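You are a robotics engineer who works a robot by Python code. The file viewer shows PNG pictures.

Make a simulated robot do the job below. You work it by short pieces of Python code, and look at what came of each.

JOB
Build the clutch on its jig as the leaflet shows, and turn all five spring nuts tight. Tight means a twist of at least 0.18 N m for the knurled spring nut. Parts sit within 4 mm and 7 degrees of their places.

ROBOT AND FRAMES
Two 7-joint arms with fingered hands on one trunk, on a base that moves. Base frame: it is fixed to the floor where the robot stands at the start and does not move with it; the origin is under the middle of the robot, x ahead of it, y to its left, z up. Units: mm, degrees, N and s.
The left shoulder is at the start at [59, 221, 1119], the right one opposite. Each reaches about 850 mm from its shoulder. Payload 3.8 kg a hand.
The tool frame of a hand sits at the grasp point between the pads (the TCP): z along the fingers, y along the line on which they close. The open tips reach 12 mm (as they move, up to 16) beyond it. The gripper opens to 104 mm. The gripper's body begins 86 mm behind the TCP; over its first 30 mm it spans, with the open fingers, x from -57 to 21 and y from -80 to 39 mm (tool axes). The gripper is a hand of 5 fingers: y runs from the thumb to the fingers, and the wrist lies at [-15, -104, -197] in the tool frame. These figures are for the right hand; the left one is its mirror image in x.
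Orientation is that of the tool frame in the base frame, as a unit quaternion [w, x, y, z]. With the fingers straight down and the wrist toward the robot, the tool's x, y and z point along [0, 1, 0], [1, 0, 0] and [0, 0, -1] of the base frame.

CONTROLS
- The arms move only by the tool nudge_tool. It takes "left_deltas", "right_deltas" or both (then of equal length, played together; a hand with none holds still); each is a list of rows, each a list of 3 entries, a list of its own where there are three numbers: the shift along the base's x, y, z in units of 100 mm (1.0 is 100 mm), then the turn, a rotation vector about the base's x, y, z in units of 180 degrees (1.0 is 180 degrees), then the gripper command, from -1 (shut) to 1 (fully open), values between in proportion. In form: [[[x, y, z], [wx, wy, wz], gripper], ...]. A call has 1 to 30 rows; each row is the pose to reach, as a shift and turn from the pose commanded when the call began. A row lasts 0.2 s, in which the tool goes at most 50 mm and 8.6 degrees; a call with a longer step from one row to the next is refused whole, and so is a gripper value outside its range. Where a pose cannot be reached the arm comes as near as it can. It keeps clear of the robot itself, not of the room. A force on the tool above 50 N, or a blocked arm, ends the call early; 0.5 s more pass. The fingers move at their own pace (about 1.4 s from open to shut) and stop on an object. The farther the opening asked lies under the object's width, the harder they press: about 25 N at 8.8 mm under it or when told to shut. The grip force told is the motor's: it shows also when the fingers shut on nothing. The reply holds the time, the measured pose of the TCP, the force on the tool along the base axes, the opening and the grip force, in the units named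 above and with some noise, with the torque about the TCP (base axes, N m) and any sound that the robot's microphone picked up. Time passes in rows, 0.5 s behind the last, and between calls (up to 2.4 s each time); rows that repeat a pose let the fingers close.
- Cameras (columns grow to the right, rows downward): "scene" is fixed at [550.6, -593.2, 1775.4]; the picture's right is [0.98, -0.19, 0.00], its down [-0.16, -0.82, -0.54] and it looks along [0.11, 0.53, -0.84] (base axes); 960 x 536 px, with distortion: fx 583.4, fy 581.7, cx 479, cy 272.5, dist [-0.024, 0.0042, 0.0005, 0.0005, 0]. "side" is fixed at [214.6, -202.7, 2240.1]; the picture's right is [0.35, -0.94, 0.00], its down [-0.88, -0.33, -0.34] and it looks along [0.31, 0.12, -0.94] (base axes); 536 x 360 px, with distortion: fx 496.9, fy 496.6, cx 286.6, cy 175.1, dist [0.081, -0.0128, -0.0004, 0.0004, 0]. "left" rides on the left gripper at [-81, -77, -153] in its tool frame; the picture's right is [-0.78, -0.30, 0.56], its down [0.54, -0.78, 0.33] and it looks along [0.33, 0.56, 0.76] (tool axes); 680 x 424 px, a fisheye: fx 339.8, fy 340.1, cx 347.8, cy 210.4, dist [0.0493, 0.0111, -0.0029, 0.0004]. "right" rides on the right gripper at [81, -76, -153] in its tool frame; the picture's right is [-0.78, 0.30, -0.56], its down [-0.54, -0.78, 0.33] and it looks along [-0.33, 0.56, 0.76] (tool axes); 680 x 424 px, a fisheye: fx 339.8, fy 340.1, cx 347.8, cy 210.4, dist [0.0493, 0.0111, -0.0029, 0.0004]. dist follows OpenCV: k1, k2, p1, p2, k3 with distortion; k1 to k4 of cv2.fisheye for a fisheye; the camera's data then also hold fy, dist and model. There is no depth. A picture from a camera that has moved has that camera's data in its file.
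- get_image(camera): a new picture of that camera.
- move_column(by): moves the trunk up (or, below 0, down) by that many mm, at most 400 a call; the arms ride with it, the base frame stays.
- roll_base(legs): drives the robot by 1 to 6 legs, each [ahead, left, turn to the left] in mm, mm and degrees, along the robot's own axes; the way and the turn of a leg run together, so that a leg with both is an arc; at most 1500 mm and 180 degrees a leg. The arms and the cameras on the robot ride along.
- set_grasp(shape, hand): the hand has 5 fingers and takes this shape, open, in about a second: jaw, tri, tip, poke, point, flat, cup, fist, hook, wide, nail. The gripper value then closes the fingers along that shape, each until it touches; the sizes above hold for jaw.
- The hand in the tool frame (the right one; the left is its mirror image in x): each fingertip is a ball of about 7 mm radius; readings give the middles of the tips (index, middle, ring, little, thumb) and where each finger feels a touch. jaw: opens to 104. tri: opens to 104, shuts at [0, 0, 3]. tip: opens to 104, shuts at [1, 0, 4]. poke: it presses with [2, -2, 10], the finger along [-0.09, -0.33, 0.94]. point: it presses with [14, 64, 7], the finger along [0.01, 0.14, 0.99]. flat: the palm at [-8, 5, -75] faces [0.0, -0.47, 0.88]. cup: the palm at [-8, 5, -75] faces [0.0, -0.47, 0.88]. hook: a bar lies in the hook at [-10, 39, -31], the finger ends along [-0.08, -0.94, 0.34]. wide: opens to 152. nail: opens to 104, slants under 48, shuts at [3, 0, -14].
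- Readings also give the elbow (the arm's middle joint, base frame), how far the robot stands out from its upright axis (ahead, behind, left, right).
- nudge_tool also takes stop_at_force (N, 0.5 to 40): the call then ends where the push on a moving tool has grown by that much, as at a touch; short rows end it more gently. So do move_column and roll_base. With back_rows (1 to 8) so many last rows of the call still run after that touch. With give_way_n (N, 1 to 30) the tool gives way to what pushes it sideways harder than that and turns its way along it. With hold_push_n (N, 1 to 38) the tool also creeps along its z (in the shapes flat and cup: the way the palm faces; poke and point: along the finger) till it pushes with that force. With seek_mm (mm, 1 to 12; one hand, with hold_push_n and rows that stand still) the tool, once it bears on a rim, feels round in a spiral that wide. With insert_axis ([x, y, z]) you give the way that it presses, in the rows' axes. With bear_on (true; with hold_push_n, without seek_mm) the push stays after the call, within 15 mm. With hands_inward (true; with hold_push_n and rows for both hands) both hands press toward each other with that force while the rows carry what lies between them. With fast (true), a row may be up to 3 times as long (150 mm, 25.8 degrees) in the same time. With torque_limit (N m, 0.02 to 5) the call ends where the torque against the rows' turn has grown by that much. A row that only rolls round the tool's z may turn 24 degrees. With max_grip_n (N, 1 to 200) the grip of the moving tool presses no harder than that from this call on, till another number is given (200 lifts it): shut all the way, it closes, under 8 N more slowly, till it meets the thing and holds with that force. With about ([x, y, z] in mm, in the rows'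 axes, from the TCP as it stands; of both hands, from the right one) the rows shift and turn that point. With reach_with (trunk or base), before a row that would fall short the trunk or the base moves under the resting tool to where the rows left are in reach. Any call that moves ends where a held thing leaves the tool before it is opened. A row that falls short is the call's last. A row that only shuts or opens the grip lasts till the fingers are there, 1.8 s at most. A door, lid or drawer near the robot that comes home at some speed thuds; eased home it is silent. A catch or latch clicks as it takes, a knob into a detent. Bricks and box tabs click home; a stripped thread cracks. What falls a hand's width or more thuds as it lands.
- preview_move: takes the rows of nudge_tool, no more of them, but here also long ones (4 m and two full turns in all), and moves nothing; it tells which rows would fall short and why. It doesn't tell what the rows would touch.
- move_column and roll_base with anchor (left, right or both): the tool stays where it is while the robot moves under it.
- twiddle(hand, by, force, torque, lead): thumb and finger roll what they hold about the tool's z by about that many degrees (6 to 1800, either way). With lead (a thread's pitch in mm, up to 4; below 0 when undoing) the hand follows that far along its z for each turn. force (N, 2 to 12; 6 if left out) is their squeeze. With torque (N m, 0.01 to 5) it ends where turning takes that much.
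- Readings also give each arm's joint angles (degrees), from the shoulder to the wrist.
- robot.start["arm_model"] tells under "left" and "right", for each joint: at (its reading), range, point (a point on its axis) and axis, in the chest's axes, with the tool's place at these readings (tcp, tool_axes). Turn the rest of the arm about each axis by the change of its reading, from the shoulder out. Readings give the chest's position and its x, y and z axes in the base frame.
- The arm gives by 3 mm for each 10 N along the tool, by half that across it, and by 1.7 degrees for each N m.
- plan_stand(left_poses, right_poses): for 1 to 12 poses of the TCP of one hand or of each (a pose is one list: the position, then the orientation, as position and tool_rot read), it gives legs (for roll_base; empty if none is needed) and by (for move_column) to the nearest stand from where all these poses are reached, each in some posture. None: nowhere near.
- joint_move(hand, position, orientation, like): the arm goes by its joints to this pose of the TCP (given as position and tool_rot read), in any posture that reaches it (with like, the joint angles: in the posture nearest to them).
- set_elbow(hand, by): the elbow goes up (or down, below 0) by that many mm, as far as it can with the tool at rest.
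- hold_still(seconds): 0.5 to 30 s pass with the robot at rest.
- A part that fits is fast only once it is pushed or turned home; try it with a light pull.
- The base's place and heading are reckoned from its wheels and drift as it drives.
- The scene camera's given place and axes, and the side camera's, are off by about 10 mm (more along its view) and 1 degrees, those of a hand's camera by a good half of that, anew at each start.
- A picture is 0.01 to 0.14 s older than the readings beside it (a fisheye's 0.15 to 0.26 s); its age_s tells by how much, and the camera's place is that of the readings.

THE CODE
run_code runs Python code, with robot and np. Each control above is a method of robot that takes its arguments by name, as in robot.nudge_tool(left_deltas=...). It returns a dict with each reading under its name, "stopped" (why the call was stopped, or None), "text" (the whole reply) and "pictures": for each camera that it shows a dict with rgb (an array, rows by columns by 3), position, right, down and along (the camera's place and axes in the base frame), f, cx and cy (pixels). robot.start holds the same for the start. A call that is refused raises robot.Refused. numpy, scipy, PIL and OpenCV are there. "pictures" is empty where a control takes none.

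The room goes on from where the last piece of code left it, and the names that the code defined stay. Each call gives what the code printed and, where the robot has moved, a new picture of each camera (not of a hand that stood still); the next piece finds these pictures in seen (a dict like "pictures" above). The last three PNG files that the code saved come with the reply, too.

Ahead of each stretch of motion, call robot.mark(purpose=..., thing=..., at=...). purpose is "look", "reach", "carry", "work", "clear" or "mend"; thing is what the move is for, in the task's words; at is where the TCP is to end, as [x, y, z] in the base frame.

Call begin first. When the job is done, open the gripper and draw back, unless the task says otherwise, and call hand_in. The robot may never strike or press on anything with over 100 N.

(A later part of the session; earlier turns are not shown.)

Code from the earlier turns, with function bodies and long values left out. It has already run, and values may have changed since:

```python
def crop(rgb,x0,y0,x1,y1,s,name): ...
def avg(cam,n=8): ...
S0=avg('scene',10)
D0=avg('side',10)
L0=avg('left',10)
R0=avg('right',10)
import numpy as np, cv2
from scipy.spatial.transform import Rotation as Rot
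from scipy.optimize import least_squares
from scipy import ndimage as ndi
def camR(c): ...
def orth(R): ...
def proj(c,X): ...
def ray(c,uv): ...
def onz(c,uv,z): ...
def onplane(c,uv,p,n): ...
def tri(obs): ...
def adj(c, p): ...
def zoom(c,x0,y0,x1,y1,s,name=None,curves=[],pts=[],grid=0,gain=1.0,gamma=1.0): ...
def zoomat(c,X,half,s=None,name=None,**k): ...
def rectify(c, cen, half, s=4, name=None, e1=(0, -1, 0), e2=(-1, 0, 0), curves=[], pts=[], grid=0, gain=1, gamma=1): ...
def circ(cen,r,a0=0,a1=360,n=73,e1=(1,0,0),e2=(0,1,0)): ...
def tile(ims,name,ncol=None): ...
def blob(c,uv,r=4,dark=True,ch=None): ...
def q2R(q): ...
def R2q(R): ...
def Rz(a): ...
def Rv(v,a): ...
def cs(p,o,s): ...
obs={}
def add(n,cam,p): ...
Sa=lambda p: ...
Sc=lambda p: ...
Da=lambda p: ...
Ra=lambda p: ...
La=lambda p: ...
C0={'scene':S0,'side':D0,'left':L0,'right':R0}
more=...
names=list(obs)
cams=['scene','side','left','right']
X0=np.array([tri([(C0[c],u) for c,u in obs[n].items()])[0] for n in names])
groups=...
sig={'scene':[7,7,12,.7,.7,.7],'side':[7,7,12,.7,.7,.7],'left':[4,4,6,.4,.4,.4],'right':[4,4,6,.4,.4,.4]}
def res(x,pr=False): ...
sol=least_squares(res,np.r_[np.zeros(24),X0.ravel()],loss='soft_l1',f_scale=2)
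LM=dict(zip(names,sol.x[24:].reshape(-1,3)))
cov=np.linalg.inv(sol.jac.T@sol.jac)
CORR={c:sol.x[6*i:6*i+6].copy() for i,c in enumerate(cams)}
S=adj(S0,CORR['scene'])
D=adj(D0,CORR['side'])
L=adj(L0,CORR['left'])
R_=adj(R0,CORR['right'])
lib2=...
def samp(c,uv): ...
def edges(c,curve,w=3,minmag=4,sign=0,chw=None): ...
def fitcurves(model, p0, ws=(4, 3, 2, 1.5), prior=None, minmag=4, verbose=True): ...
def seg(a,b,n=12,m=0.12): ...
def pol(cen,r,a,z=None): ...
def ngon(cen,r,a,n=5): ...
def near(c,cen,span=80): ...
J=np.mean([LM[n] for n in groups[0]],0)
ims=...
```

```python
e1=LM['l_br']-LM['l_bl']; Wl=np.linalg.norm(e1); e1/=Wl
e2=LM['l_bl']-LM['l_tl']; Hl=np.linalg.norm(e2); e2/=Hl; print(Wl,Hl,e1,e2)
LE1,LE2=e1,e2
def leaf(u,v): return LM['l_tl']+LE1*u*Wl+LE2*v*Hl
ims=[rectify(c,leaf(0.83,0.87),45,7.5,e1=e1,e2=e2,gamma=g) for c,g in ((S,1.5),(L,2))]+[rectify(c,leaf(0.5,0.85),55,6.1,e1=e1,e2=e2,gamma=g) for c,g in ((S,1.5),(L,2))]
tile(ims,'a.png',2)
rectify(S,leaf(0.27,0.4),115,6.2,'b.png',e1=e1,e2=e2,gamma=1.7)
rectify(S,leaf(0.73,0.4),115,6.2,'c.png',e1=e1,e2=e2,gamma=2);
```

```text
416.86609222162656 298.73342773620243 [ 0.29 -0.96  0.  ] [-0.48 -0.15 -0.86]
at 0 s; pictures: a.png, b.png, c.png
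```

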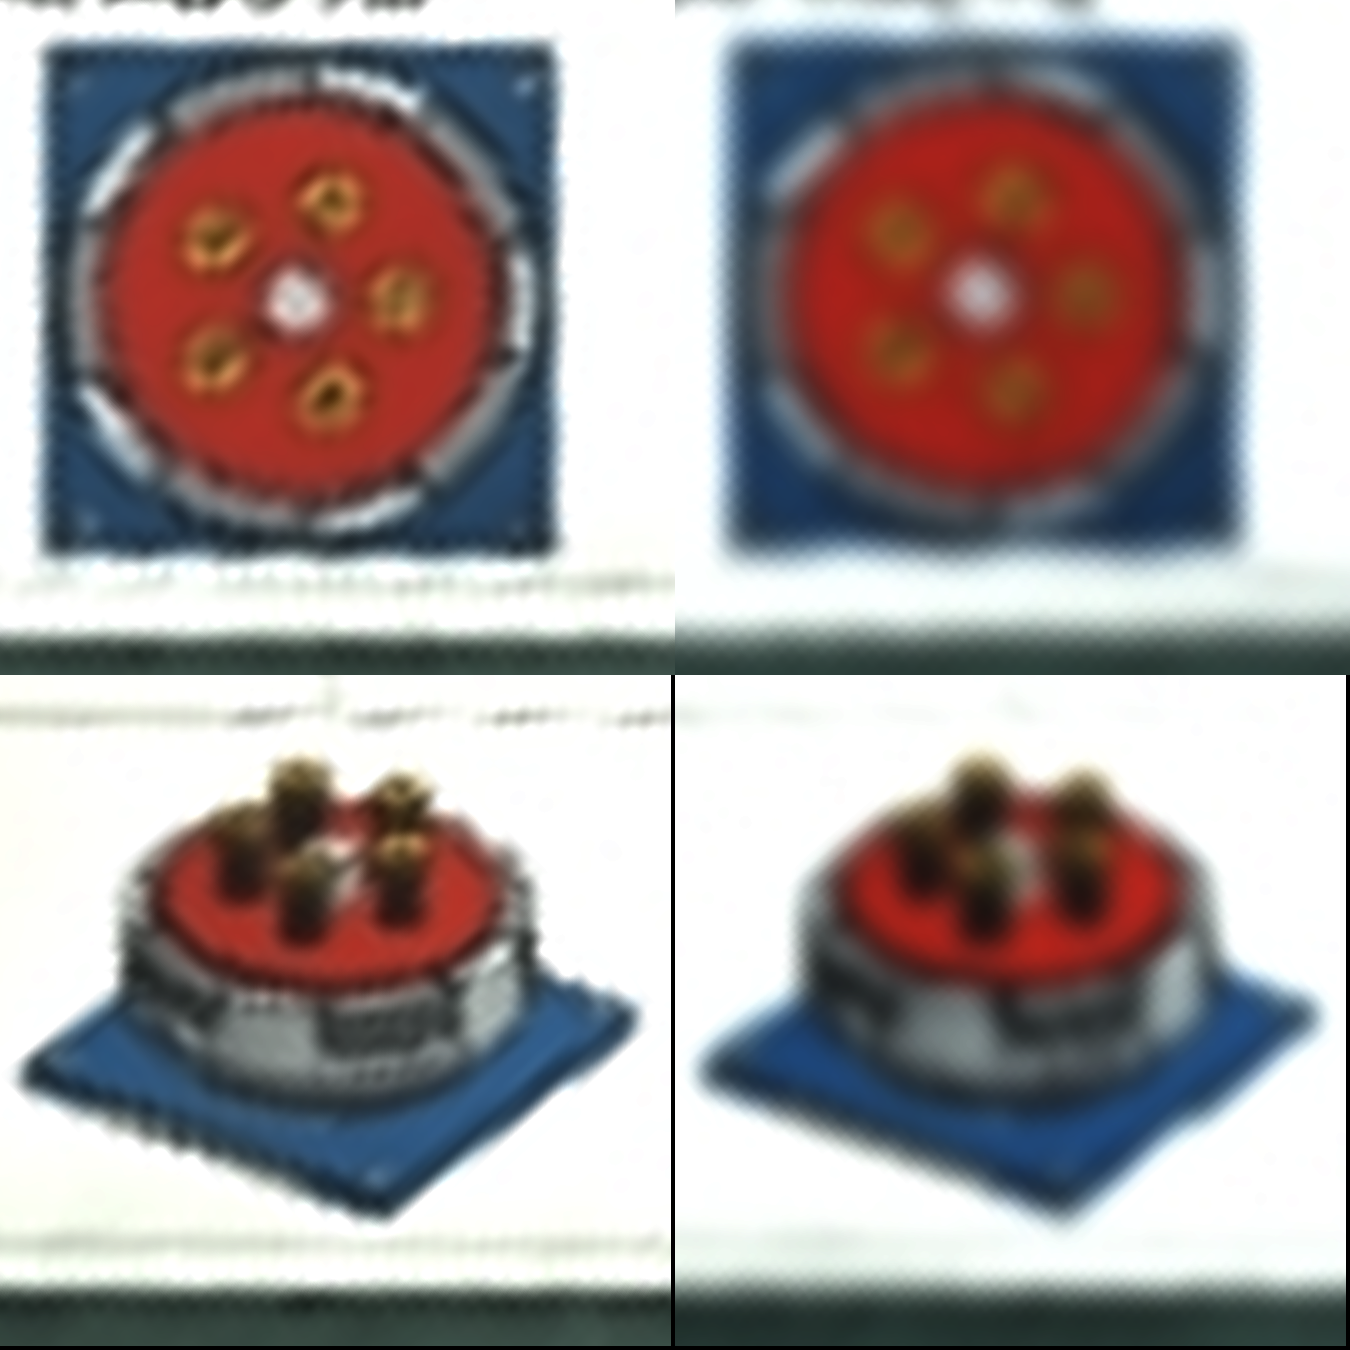

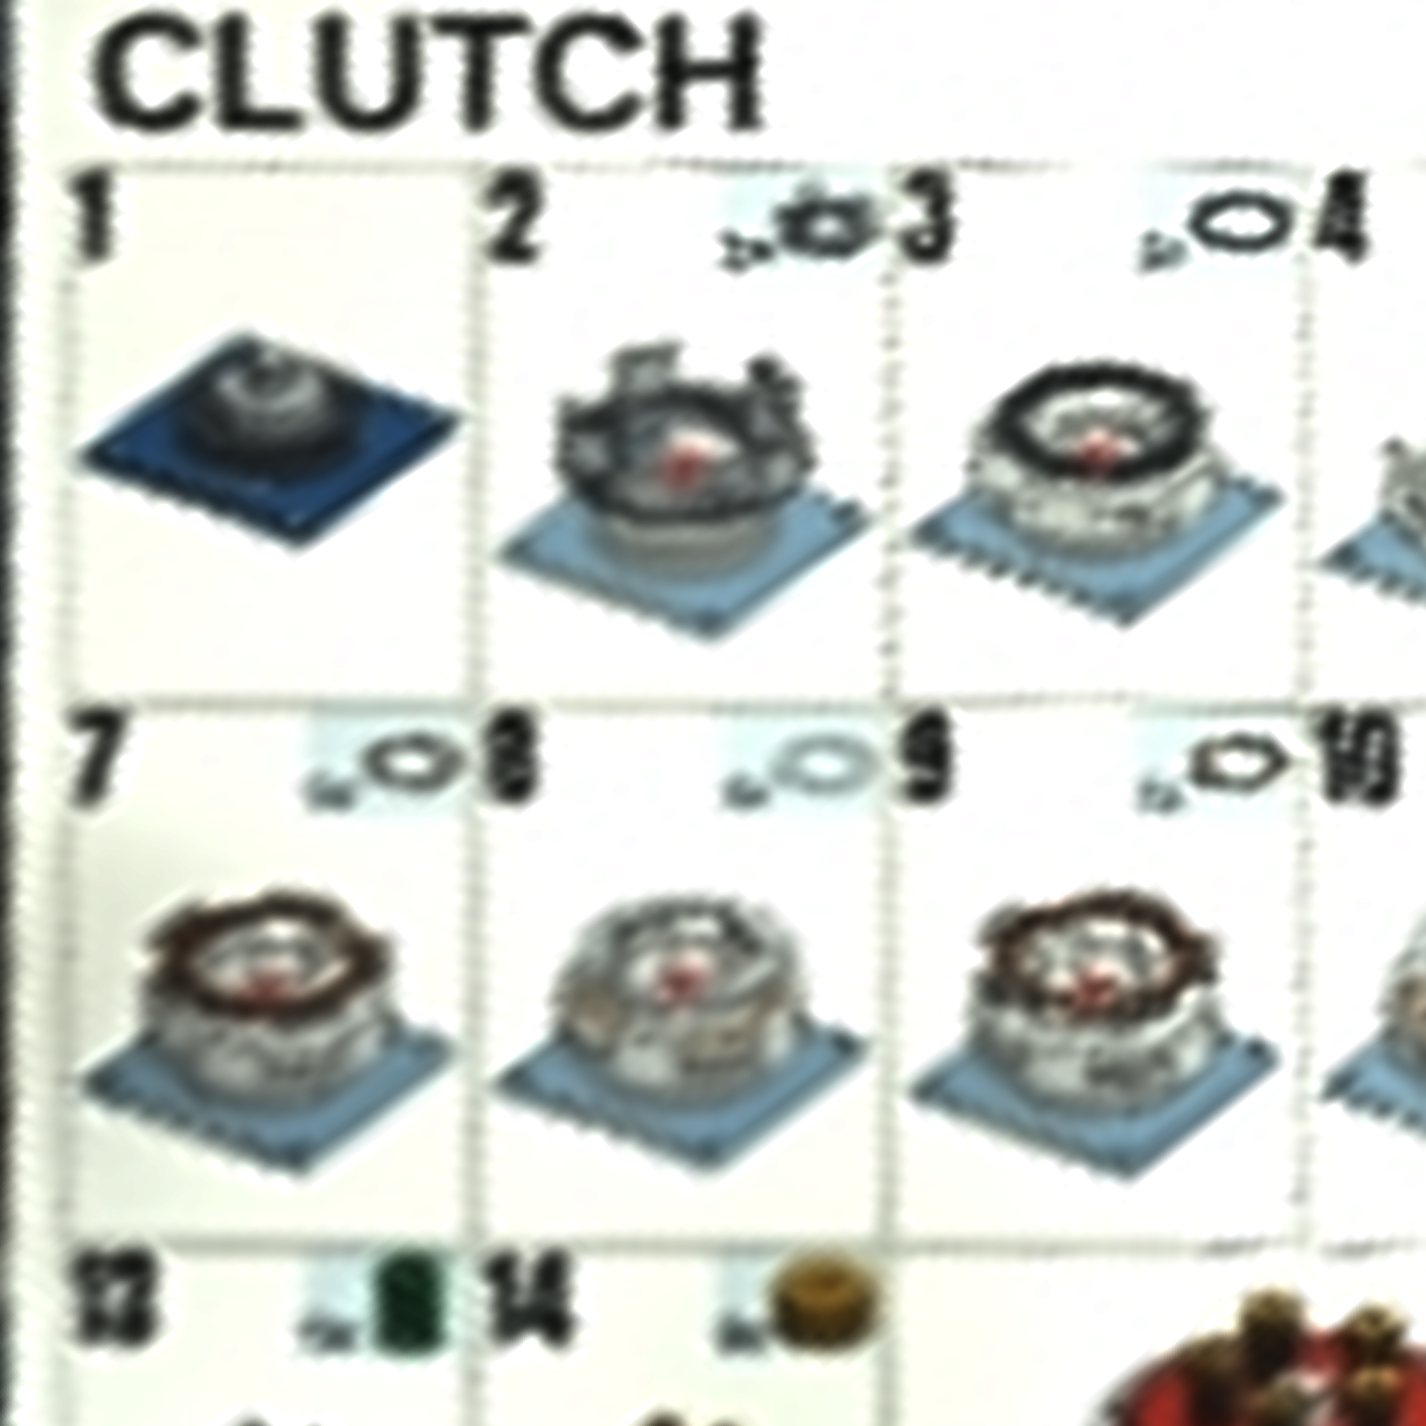

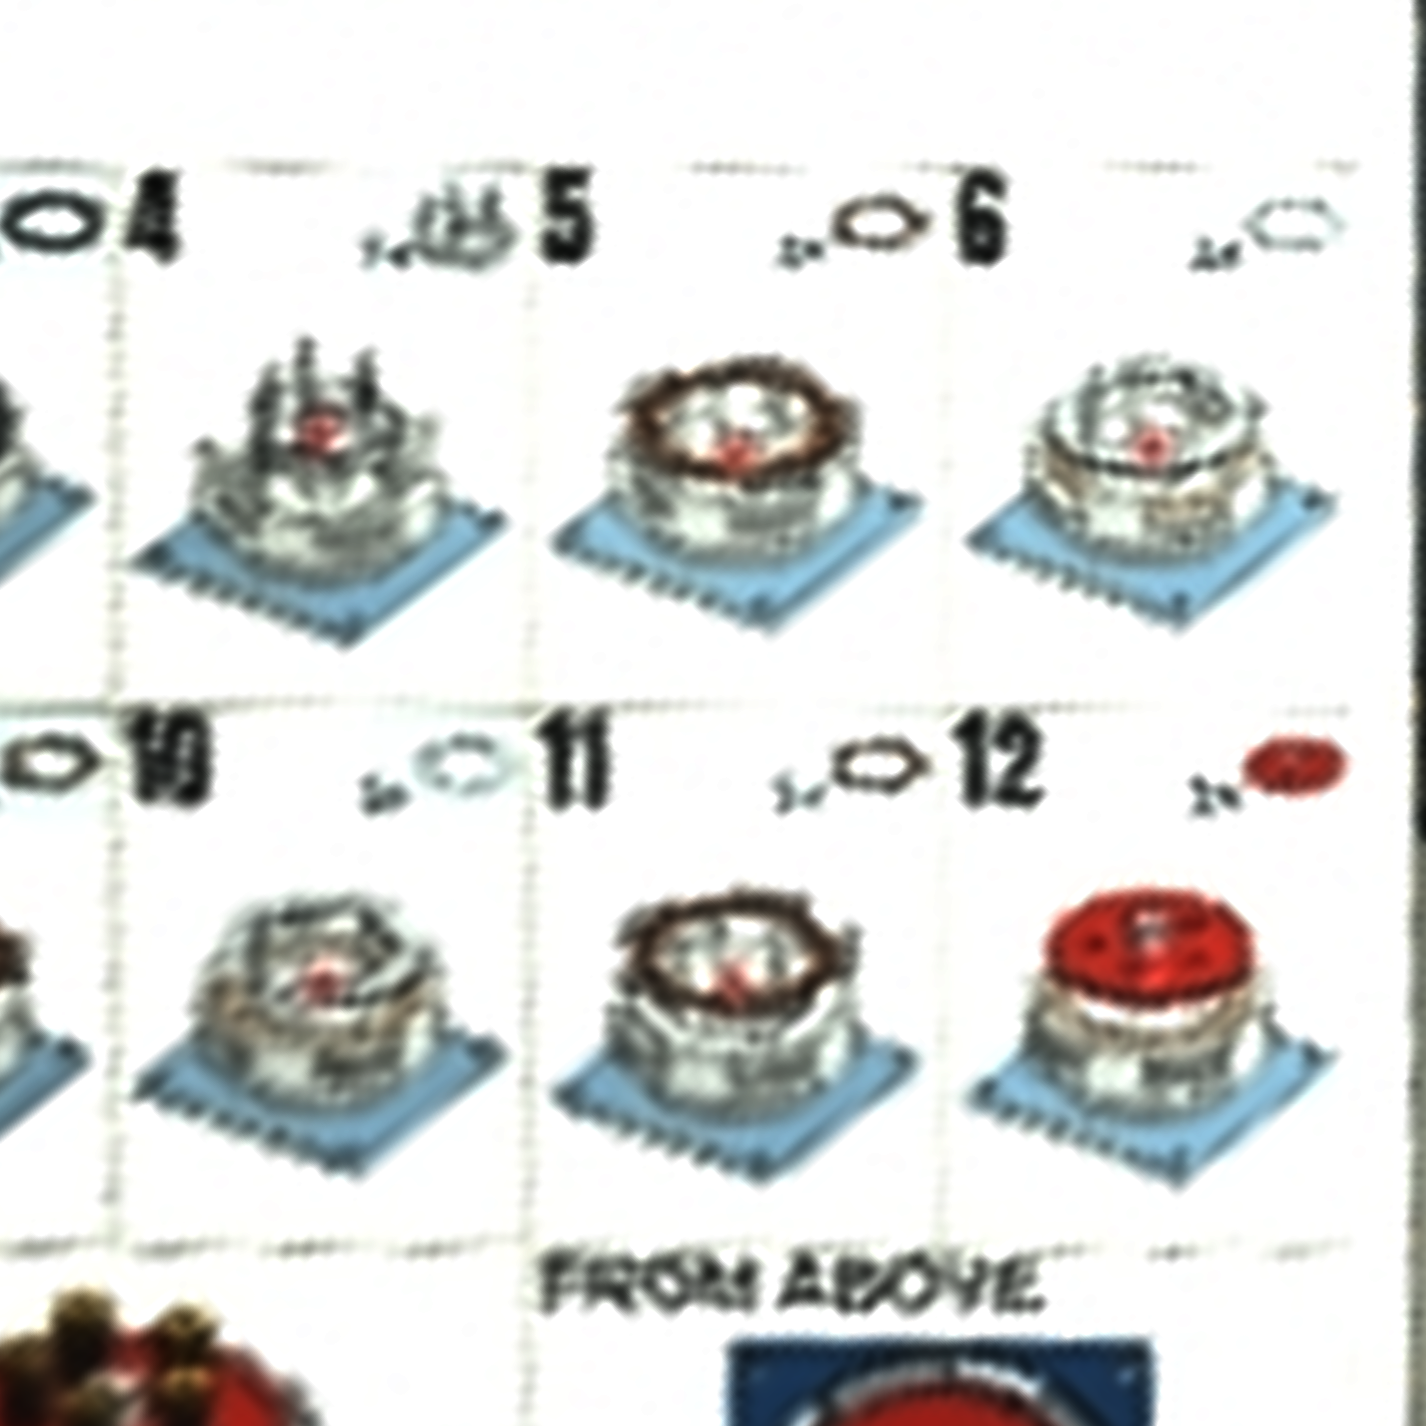

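```python
CS=[S,D,L,R_]
def fitcirc(cams,cen,r,ws=(3,2,1.5),opts={},arcs=None):
    def m(p): 
        return [(c,circ(p[:3],p[3],*(arcs(c) if arcs else (0,360))),opts) for c in cams]
    return fitcurves(m,[*cen,r],ws)
disc=fitcirc(CS,[600.5,-13,880.5],62)
boss=fitcirc(CS,[600.5,-13,899.5],41)
def mp(p):
    g=ngon(p[:3],p[3],p[4]); return [(c,seg(g[k],g[k+1],8,0.2)) for c in CS for k in range(5)]
pent=fitcurves(mp,[601,-13,924,19,-1.5],(2,1.5))
hubp=fitcurves(lambda p:[(c,seg(*ngon(p[:3],p[3],p[4])[k:k+2],8,0.2)) for c in (S,D,L) for k in range(5)],[762,142.3,870.5,20,0],(2,1.5))
hubo=fitcirc([S,D,L],[762,142.3,870.5],49,(2,1.5))
ringo=fitcirc([S,L,D],[716,292.5,861],73,(2,1.5),arcs=lambda c:(near(c,[716,292,861])[0]+180,near(c,[716,292,861])[1]+180))
ringi=fitcirc([S,L,D],[716,292.5,861],53,(2,1.5),arcs=lambda c:near(c,[716,292,861]))
red=fitcirc(CS,[828,-28.6,858],73,(3,2,1.5),arcs=lambda c:(near(c,[828,-28,861])[0]+180,near(c,[828,-28,861])[1]+180))
def mring(p):
    o=[]
    for c in (S,L,D):
        a,b=near(c,[716,292,861],75)
        o+=[(c,circ([p[0],p[1],p[2]],p[4],a+180,b+180,30),{'chw':[0,1,0]}),(c,circ([p[0],p[1],p[3]],p[4],a,b,30),{'chw':[0,1,0]}),(c,circ([p[0],p[1],p[2]],p[5],a,b,30),{'chw':[0,1,0]}),(c,circ([p[0],p[1],p[3]],p[5],a+180,b+180,30),{'chw':[0,1,0]})]
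    return o
ring=fitcurves(mring,[716,292.5,861,854,73,53],(2,1.5))
# basket tower corners
Zb=lambda p:np.array([345,148])+np.array(p)/13
print([ (tri([(S,Zb(a)),(L,La(b))])) for a,b in [((920,913),(620,925)),((1140,757),(545,845)),((1078,728),(530,870)),((93,553),(528,1325)),((190,343),(410,1322)),((1083,292),(318,950))]])
# stud tops
for a,b in [((915,275),(272,482)),((1000,328),(320,392)),((818,313),(337,545)),((841,400),(425,478)),((957,412),(413,383))]:
    print(tri([(S,Sa(a)),(L,La(b))]))
```

```text
fit [601.53 -11.62 884.42  67.  ] n 289 med 0.23 inl 0.76
fit [600.06 -12.52 901.99  41.32] n 292 med 0.31 inl 0.74
fit [600.28 -13.18 923.41  18.07  -1.25] n 145 med 0.22 inl 0.8
fit [762.2  143.56 869.95  20.18   0.41] n 117 med 0.14 inl 0.98
fit [762.1  143.48 870.49  49.79] n 197 med 0.19 inl 0.88
fit [718.05 295.07 859.37  74.21] n 144 med 0.11 inl 0.94
fit [718.41 295.17 859.4   53.15] n 125 med 0.11 inl 0.79
fit [828.2  -28.66 857.93  73.03] n 219 med 0.05 inl 1.0
fit [717.81 294.   859.39 854.93  74.88  52.05] n 301 med 0.18 inl 0.9
[(array([550.29, 138.67, 879.18]), array([-0.11,  0.07, -0.06, -0.06])), (array([585.56, 147.32, 895.89]), array([-0.61,  0.49, -0.4 , -0.32])), (array([579.07, 155.48, 896.78]), array([ 0.24, -0.19,  0.15,  0.13])), (array([435.31, 218.95, 898.78]), array([ 0.17, -0.04,  0.05,  0.1 ])), (array([450.92, 260.89, 897.02]), array([-0.91,  0.33, -0.31, -0.53])), (array([591.5 , 244.56, 895.18]), array([-0.23,  0.25, -0.19, -0.13]))]
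(array([774.21, 180.1 , 912.01]), array([ 0.09, -0.17,  0.14,  0.05]))
(array([799.18, 143.79, 912.98]), array([-0.21,  0.39, -0.33, -0.13]))
(array([730.78, 166.96, 910.98]), array([-0.44,  0.7 , -0.55, -0.26]))
(array([730.97, 121.2 , 913.28]), array([ 0.12, -0.17,  0.13,  0.07]))
(array([773.34, 106.61, 912.87]), array([ 0.09, -0.14,  0.12,  0.05]))
at 0 s; pictures: none, as the robot has not moved
```

```python
def towers(cen,ang,z,ri=76,ro=87,hw=15):
    o=[]
    for k in range(5):
        a=ang+72*k; c=[cen[0],cen[1],z]
        o+=[circ(c,ro,a-hw+2,a+hw-2,10),circ(c,ri,a-hw+2,a+hw-2,10),seg(pol(c,ri,a-hw),pol(c,ro,a-hw),4,0.25),seg(pol(c,ri,a+hw),pol(c,ro,a+hw),4,0.25)]
    return o
def mb(p):
    T=towers(p[:2],p[2],p[3],p[4],p[5],p[6]); o=[(S,t) for t in T]
    for k in (0,2,3,4): o+=[(L,t) for t in T[4*k:4*k+4]]
    for k in (2,3): o+=[(D,t) for t in T[4*k:4*k+4]]
    return o
bk=fitcurves(mb,[523,208,13.7,897,76,87,15],(2.5,2,1.5))
bore=fitcirc([S,L,D],[523,208,869],43,(2,1.5),arcs=lambda c:near(c,[523,208,869]),opts={'chw':[-1,1,0]})
bot=fitcirc([S,L],[523,208,854],43,(2,1.5),arcs=lambda c:(near(c,[523,208,869])[0]+180,near(c,[523,208,869])[1]+180),opts={'chw':[0,1,0]})
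cv=[(t,0) for t in towers(bk[:2],*bk[2:])]+[(circ([*bk[:2],854],87),1),(circ([*bk[:2],865],87),2),(circ([*bk[:2],869],43),2),(circ([*bk[:2],854],43),1)]
tile([zoomat(S,[*bk[:2],875],52,7,curves=cv,gamma=0.7),zoomat(L,[*bk[:2],875],73,5,curves=cv)],'a.png')
EU=LM['b_fl']+LM['b_fr']-LM['b_nl']-LM['b_nr']; EU[2]=0; EU/=np.linalg.norm(EU); EV=np.array([-EU[1],EU[0],0]); EZ=np.array([0,0,1.]); print(np.degrees(np.arctan2(EU[1],EU[0])))
Sb=lambda p:cs(p,(560,260),7)
for a,b in [((770,92),(1082,228)),((846,184),(1133,228)),((926,277),(1181,232)),((1008,374),(1229,234)),((140,570),(1025,542)),((615,1262),(1355,562)),((953,618),(1264,306)),((1033,722),(1311,312))]:
    X,e=tri([(S,Sb(a)),(D,Da(b))]); print(X,e,(X-J)@EU,(X-J)@EV)
```

```text
fit [522.8  210.06  14.08 895.4   76.85  88.47  14.39] n 293 med 0.3 inl 0.77
fit [523.41 208.37 869.15  39.09] n 17 med 0.06 inl 1.0
fit [523.3  208.17 855.71  44.  ] n 128 med 0.16 inl 0.88
16.465760933751437
[ 932.73 -147.64  993.96] [-0.42  0.28  0.16 -0.89] 280.1568481724774 -223.12390296442584
[ 940.41 -174.87  995.01] [-0.15  0.1   0.06 -0.33] 279.7988987396604 -251.40920702086905
[ 949.08 -200.78  993.63] [-0.27  0.18  0.11 -0.59] 280.7788706025868 -278.71515021150464
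[ 958.39 -226.49  991.34] [-0.23  0.15  0.09 -0.5 ] 282.4182452817872 -306.01475669528145
[ 793.51 -175.84  862.39] [-0.14  0.1   0.01 -0.29] 138.65243639049004 -210.70997377496056
[ 850.34 -363.26  859.95] [ 0.04 -0.03 -0.    0.09] 140.02545671568922 -406.5419191305119
[ 947.09 -260.4   943.43] [ 0.04 -0.03 -0.01  0.09] 261.96510183578056 -335.33218333220225
[ 955.66 -286.88  940.48] [-0.11  0.08  0.04 -0.26] 262.6824621300616 -363.148913409942
at 0 s; pictures: a.png
```

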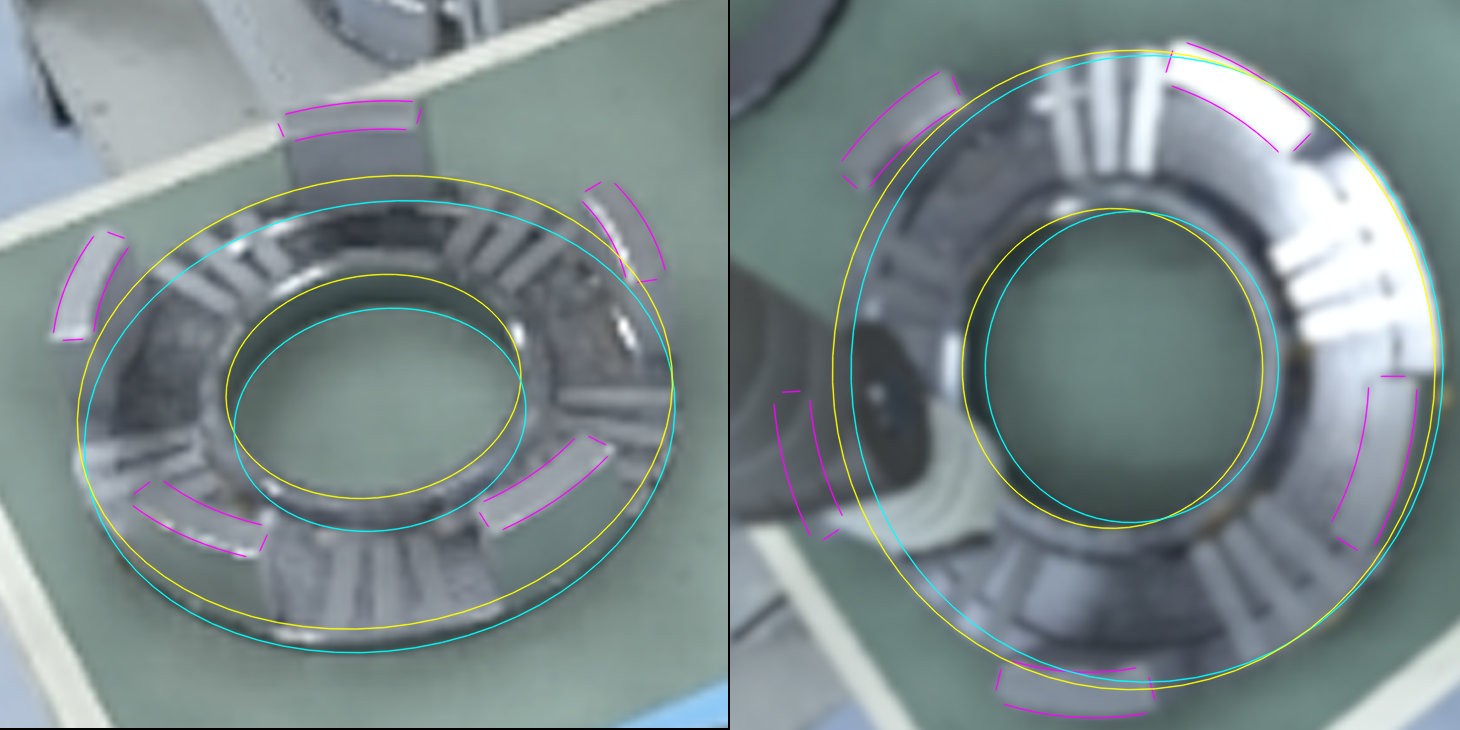

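```python
def T(u,v,z): return np.array([J[0],J[1],0])+u*EU+v*EV+z*EZ
ims=[rectify(S,T(205,v,940),110,3.3,e1=EU,e2=-EZ,grid=20) for v in (-223,-306.2,-334,-389.5)]
tile(ims,'a.png',2)
zoom(L0,460,0,640,80,8,'b.png',grid=10)
zoom(S,575,265,740,445,8,'c.png',grid=10);
```

```text
at 0 s; pictures: a.png, b.png, c.png
```

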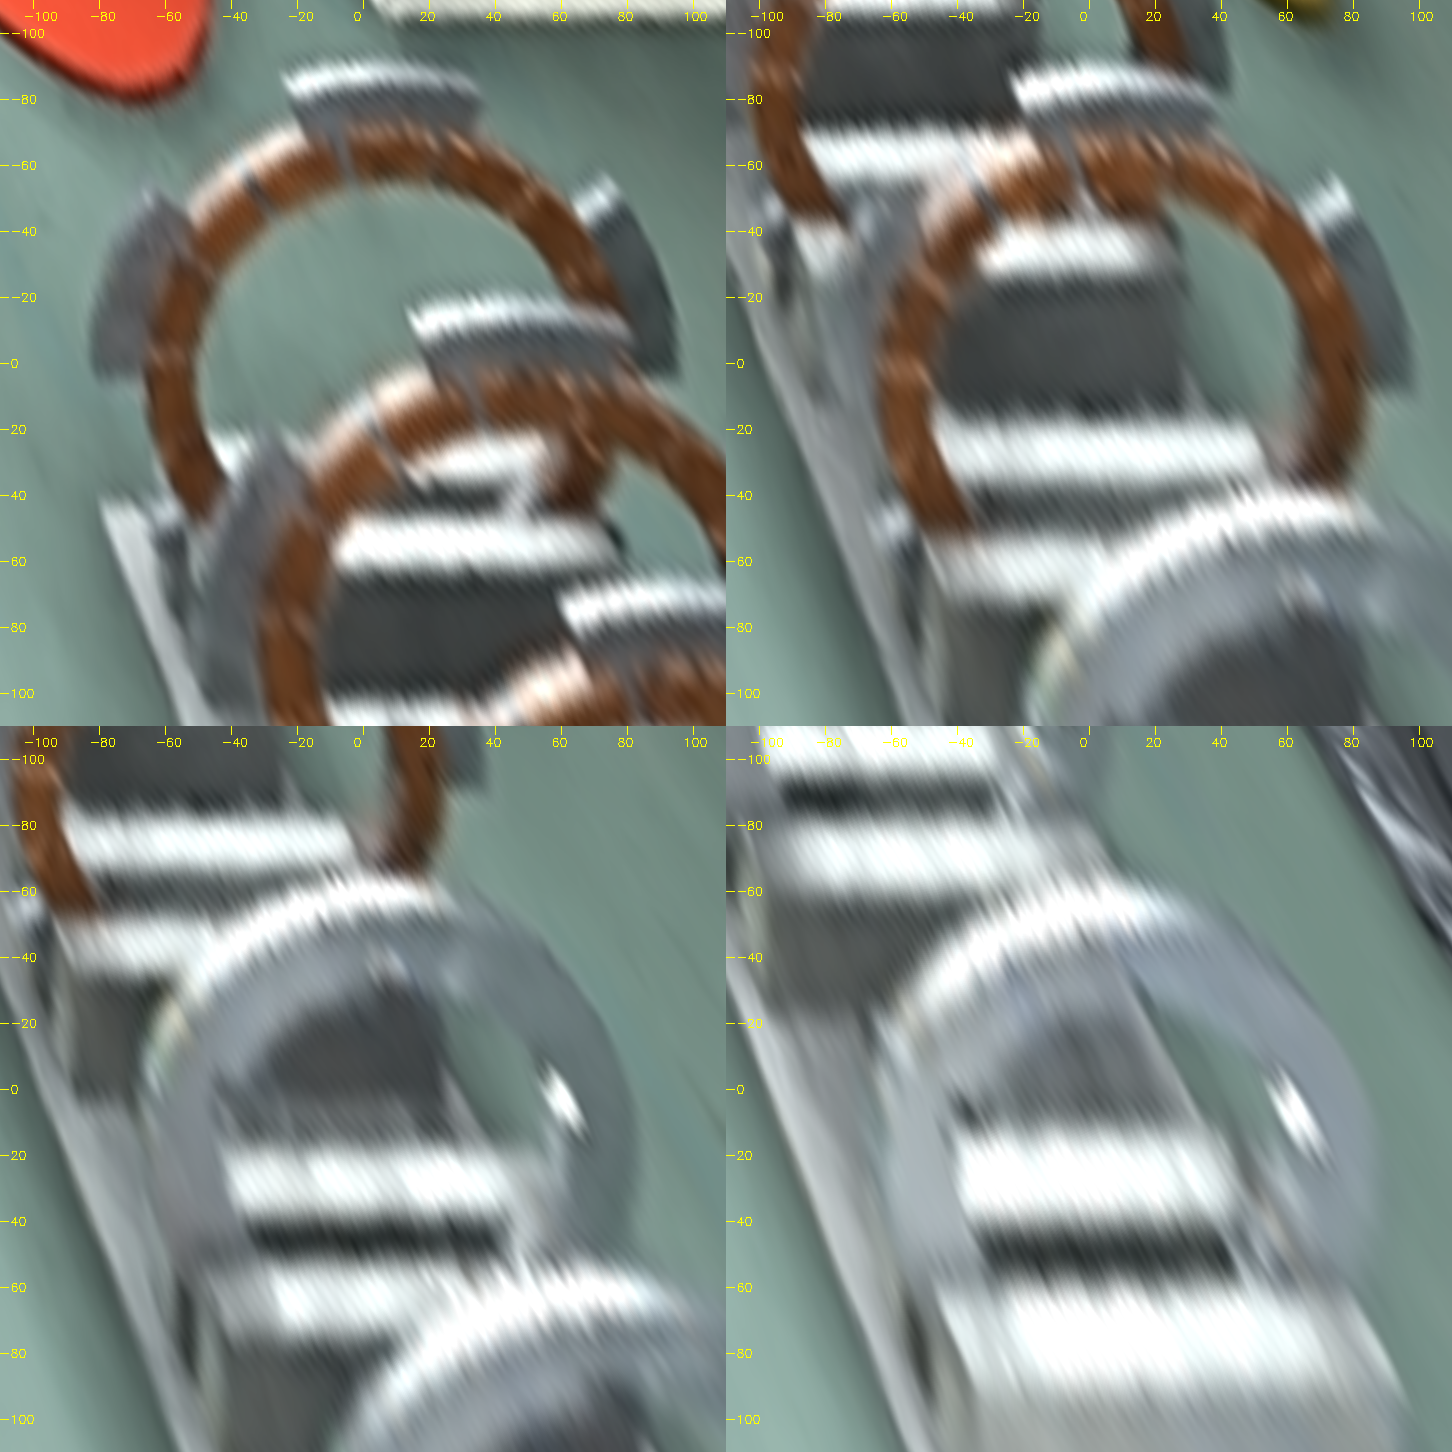

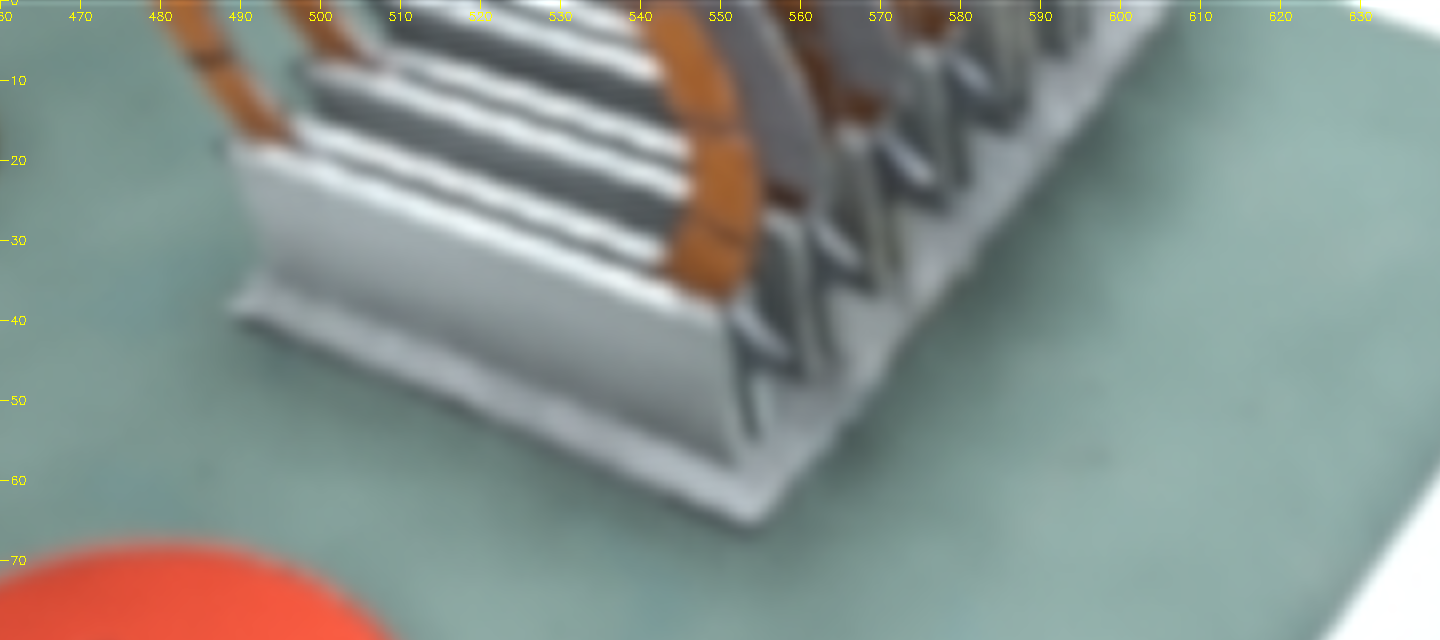

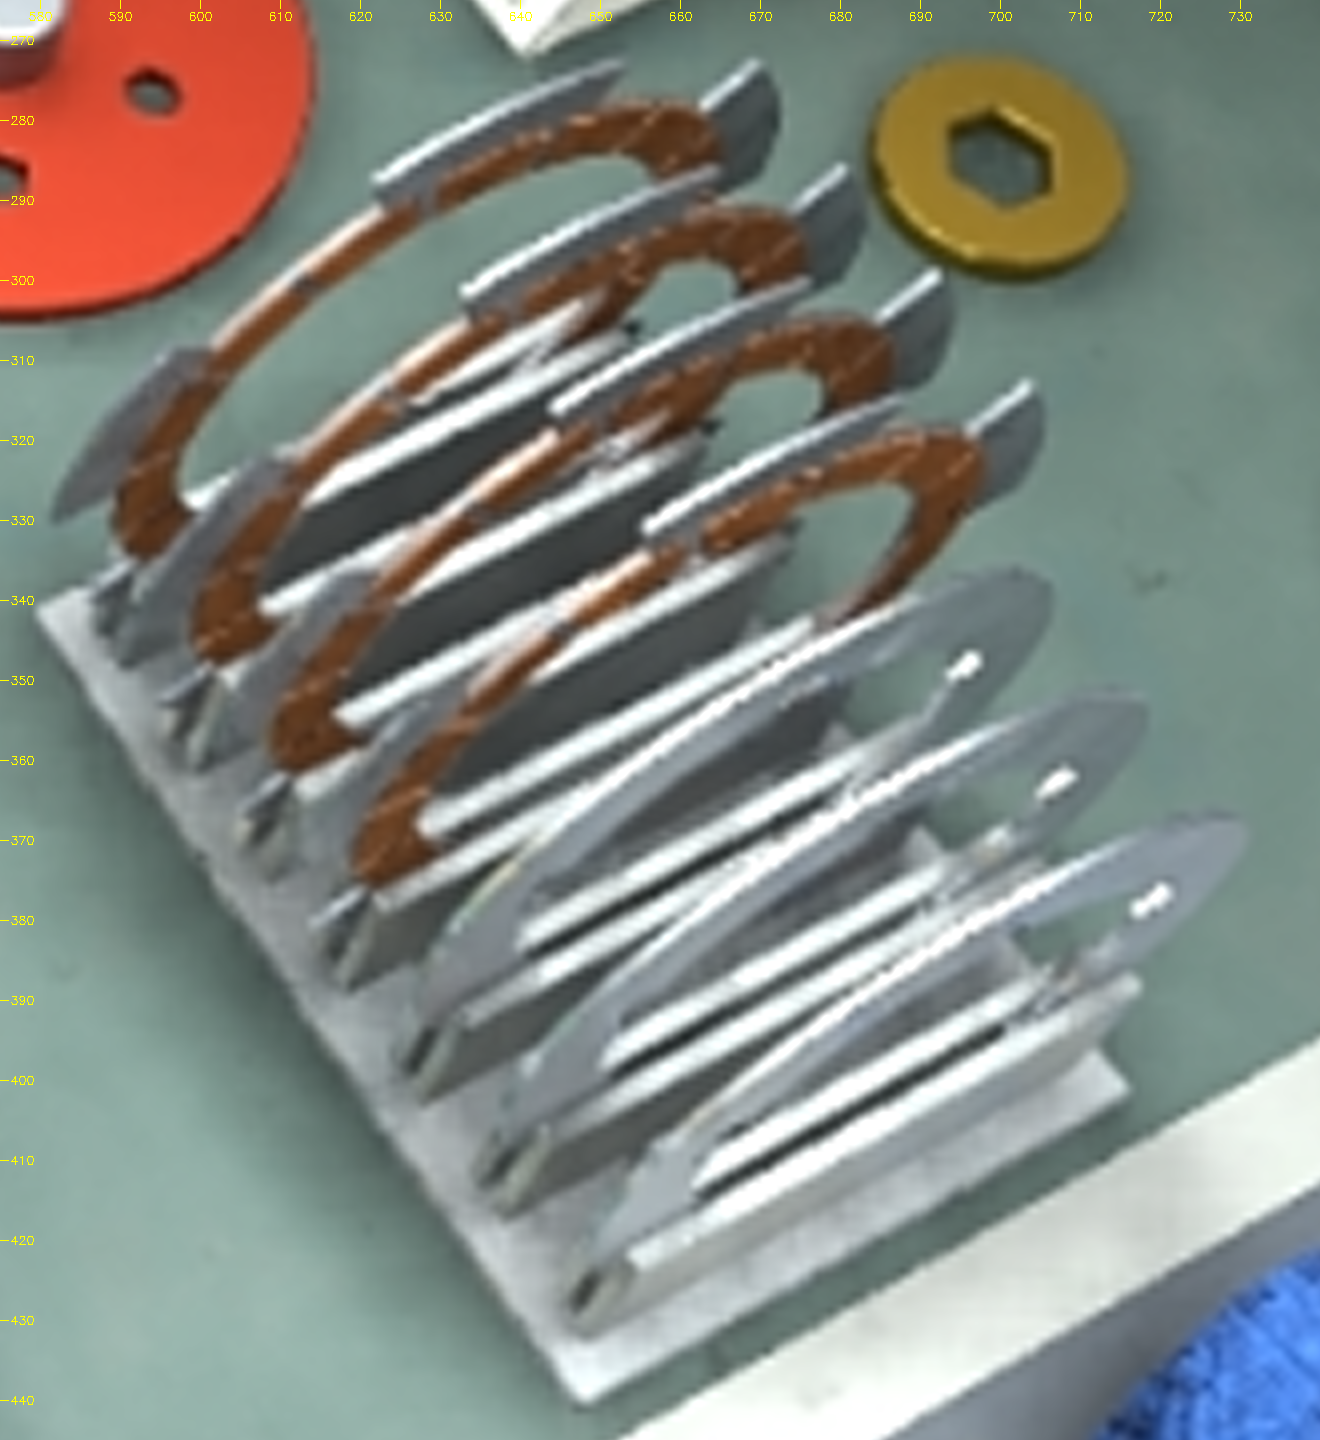

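```python
lib3=r'''
AM=robot.start['arm_model']
def fk(h,q,full=False):
    m=AM[h]; R=np.eye(3); t=np.zeros(3); pts=[]; axs=[]
    for i in range(7):
        a=np.array(m['axis'][i]); a=a/np.linalg.norm(a); p=np.array(m['point'][i])
        pts.append(R@p+t); axs.append(R@a)
        Ri=Rot.from_rotvec(a*np.radians(q[i]-m['at'][i])).as_matrix()
        t=R@(p-Ri@p)+t; R=R@Ri
    P=R@np.array(m['tcp'])+t; Rt=R@orth(np.array(m['tool_axes']).T)
    return (P,Rt,np.array(pts),np.array(axs)) if full else (P,Rt)
def chest(r): return np.array(r['chest position']),orth(np.array(r['chest axes']).T)
def ik(h,P,R,ch,q0=None,marg=3,it=80):
    cp,cR=ch; Pc=cR.T@(np.asarray(P)-cp); Rc=cR.T@R
    rg=np.array(AM[h]['range']); q=np.array(AM[h]['at'] if q0 is None else q0,float); q=np.clip(q,rg[:,0]+marg,rg[:,1]-marg); mid=rg.mean(1); hw=(rg[:,1]-rg[:,0])/2
    for k in range(it):
        p,Rt,pts,axs=fk(h,q,True); e=np.r_[(Pc-p)/200,Rot.from_matrix(Rc@Rt.T).as_rotvec()]
        Jm=np.r_[np.cross(axs,p-pts).T/200,axs.T]
        x=(q-mid)/hw; w=1/(1+30*np.abs(x)**12); g=-0.15*x**5
        Jw=Jm*w; Ji=(w[:,None]*Jw.T)@np.linalg.inv(Jw@Jw.T+1e-4*np.eye(6))
        dq=Ji@e+((g-Ji@(Jm@g)) if k<it-15 else 0); n=np.abs(dq).max(); dq*=min(1,0.25/(n+1e-9))
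        q=np.clip(q+np.degrees(dq),rg[:,0]+marg,rg[:,1]-marg)
    p,Rt,pts,axs=fk(h,q,True)
    return q,np.linalg.norm(Pc-p),np.degrees(np.linalg.norm(Rot.from_matrix(Rc@Rt.T).as_rotvec())),pts@cR.T+cp
def frame(z,y):
    z=np.asarray(z,float); z=z/np.linalg.norm(z); y=np.asarray(y,float); y=y-z*(y@z); y/=np.linalg.norm(y); return np.stack([np.cross(y,z),y,z],1)
def down(a): return frame([0,0,-1],[np.cos(np.radians(a)),np.sin(np.radians(a)),0])
def dirv(a,el=0): return np.array([np.cos(np.radians(a))*np.cos(np.radians(el)),np.sin(np.radians(a))*np.cos(np.radians(el)),np.sin(np.radians(el))])
'''
open('lib3.py','w').write(lib3); exec(lib3)
st=robot.start; CH=chest(st)
for h in ('left','right'):
    p,Rt=fk(h,st[h+'_joint angles']); print(CH[1]@p+CH[0],st[h+'_position'])
def tst(n,h,P,R,ch=None,q0=None):
    q,e,a,pts=ik(h,P,R,ch or CH,q0); print(f'{n:22s}',h[0],np.round(q),round(e,1),round(a,1),'elbow',np.round(pts[3]),'wrist',np.round(pts[5])); return q
tst('basket L','left',pol([523,209,880],82,86),down(-94))
tst('basket L2','left',pol([523,209,880],82,158),down(-22))
tst('basket R','right',pol([523,209,880],82,-58),down(122))
tst('basket R2','right',pol([523,209,880],82,-130),down(50))
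tst('basket L on','left',pol([601,-13,910],82,142.5),down(-37.5))
tst('basket L on','left',pol([601,-13,910],82,70.5),down(-109.5))
tst('basket R on','right',pol([601,-13,910],82,-73.5),down(106.5))
tst('basket R on','right',pol([601,-13,910],82,-145.5),down(34.5))
tst('ring','left',[655,294,858],down(0))
tst('hub','left',[762,143,862],down(0))
tst('hub','left',[762,143,862],down(-20))
tst('red','left',[828,-28,870],down(-20))
tst('red','right',[828,-28,870],down(15))
tst('nut','right',[656,-378,865],down(0))
tst('spring','right',[705,-360,875],down(0))
tst('stud','right',[640,-13,950],down(0))
for v in (-223,-390):
    tst('plate hs','right',T(136,v,963),frame(dirv(16.5,-18),-EV))
    tst('plate pr','right',T(136,v,963),frame(dirv(16.5,-18),EV))
tst('put fingers top','right',[521,-11,915],frame(dirv(-1.5,-5),EZ))
tst('put thumb top','right',[521,-11,915],frame(dirv(-1.5,-5),-EZ),q0=[30,30,0,100,-60,-30,0])
tile([zoom(S,270,400,440,510,7),zoom(S,300,10,460,130,7)],'a.png',1)
```

```text
[ 544.89  131.9  1150.97] [544.9, 132.4, 1152.2]
[ 443.77 -398.57 1131.19] [442.9, -398.7, 1131.2]
basket L               l [ 80.  59. -68.  77. 115. -85. -79.] 0.0 0.0 elbow [ 228.  457. 1070.] wrist [ 551.  394. 1077.]
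basket L2              l [ 17.  70.  -9. 132.  60. -68.  23.] 0.0 0.0 elbow [ 101.  493. 1017.] wrist [ 356.  293. 1077.]
basket R               r [ 96. -20. -91.   8. 126. -86. -94.] 20.1 3.6 elbow [ 323.  -94. 1100.] wrist [ 627.   33. 1078.]
basket R2              r [ 77.  12. -73.  98.  50. -71.  31.] 0.0 0.0 elbow [ 331. -255. 1011.] wrist [ 415.   57. 1077.]
basket L on            l [ 74.  38. -62. 107.  58. -73.  24.] 0.0 0.0 elbow [ 288.  378. 1022.] wrist [ 462.  112. 1107.]
basket L on            l [ 97.   5. -82.  20. 118. -93. -93.] 0.0 0.0 elbow [ 353.  215. 1110.] wrist [ 677.  158. 1107.]
basket R on            r [ 96.  15. -80.  35. 117. -90. -87.] 0.0 0.0 elbow [ 349. -269. 1102.] wrist [ 668. -188. 1107.]
basket R on            r [ 73.  41. -61. 110.  58. -73.  27.] 0.0 0.0 elbow [ 277. -395. 1025.] wrist [ 456. -131. 1107.]
ring                   l [ 48.  25. -11.  83.  25. -81.   7.] 0.0 0.0 elbow [249. 337. 927.] wrist [ 551.  309. 1055.]
hub                    l [ 78.   7. -38.  39.  27. -64.  19.] 0.0 0.0 elbow [ 339.  238. 1032.] wrist [ 658.  158. 1059.]
hub                    l [ 80.   6. -29.  32.  36. -61. -12.] 0.0 0.0 elbow [ 343.  235. 1042.] wrist [ 669.  193. 1059.]
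red                    l [ 86.  -7. -46.  22.  34. -44.   9.] 56.9 12.4 elbow [ 344.  163. 1071.] wrist [ 654.   55. 1064.]
red                    r [ 90.  -9. -39.  10.  33. -43.   4.] 43.2 8.6 elbow [ 345. -156. 1094.] wrist [ 665.  -88. 1060.]
nut                    r [ 50.  32.  -7.  77.  33. -78.  -1.] 0.0 0.0 elbow [ 244. -371.  947.] wrist [ 552. -393. 1062.]
spring                 r [ 61.  20.  -2.  61.  20. -77.  -8.] 0.0 0.0 elbow [ 293. -320.  970.] wrist [ 601. -375. 1072.]
stud                   r [ 98.  20. -83.  80.  55. -77.  61.] 0.0 0.0 elbow [ 344. -294. 1115.] wrist [ 536.  -28. 1147.]
plate hs               r [ 51.   1. -14.  72. -38. -50. 125.] 0.0 0.0 elbow [ 273. -217.  917.] wrist [ 580. -143. 1010.]
plate pr               r [  72.   17.  -14.   38.   90.  -64. -151.] 0.0 0.0 elbow [ 323. -300. 1015.] wrist [ 649. -340. 1038.]
plate hs               r [ 62.   6.   6.  52. -27. -31. 105.] 0.0 0.0 elbow [ 306. -254.  962.] wrist [ 628. -303. 1010.]
plate pr               r [  81.   22.    5.   19.   76.  -68. -164.] 42.8 10.4 elbow [ 324. -334. 1059.] wrist [ 627. -461. 1040.]
put fingers top        r [  24.   21.  -60.  102. -103.  -66.  105.] 0.0 0.0 elbow [ 142. -300.  849.] wrist [315. -21. 828.]
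put thumb top          r [ 102.   23. -106.  119.   37.  -86.  -74.] 0.0 0.0 elbow [ 340. -309. 1121.] wrist [ 334.    9. 1036.]
at 0 s; pictures: a.png
```

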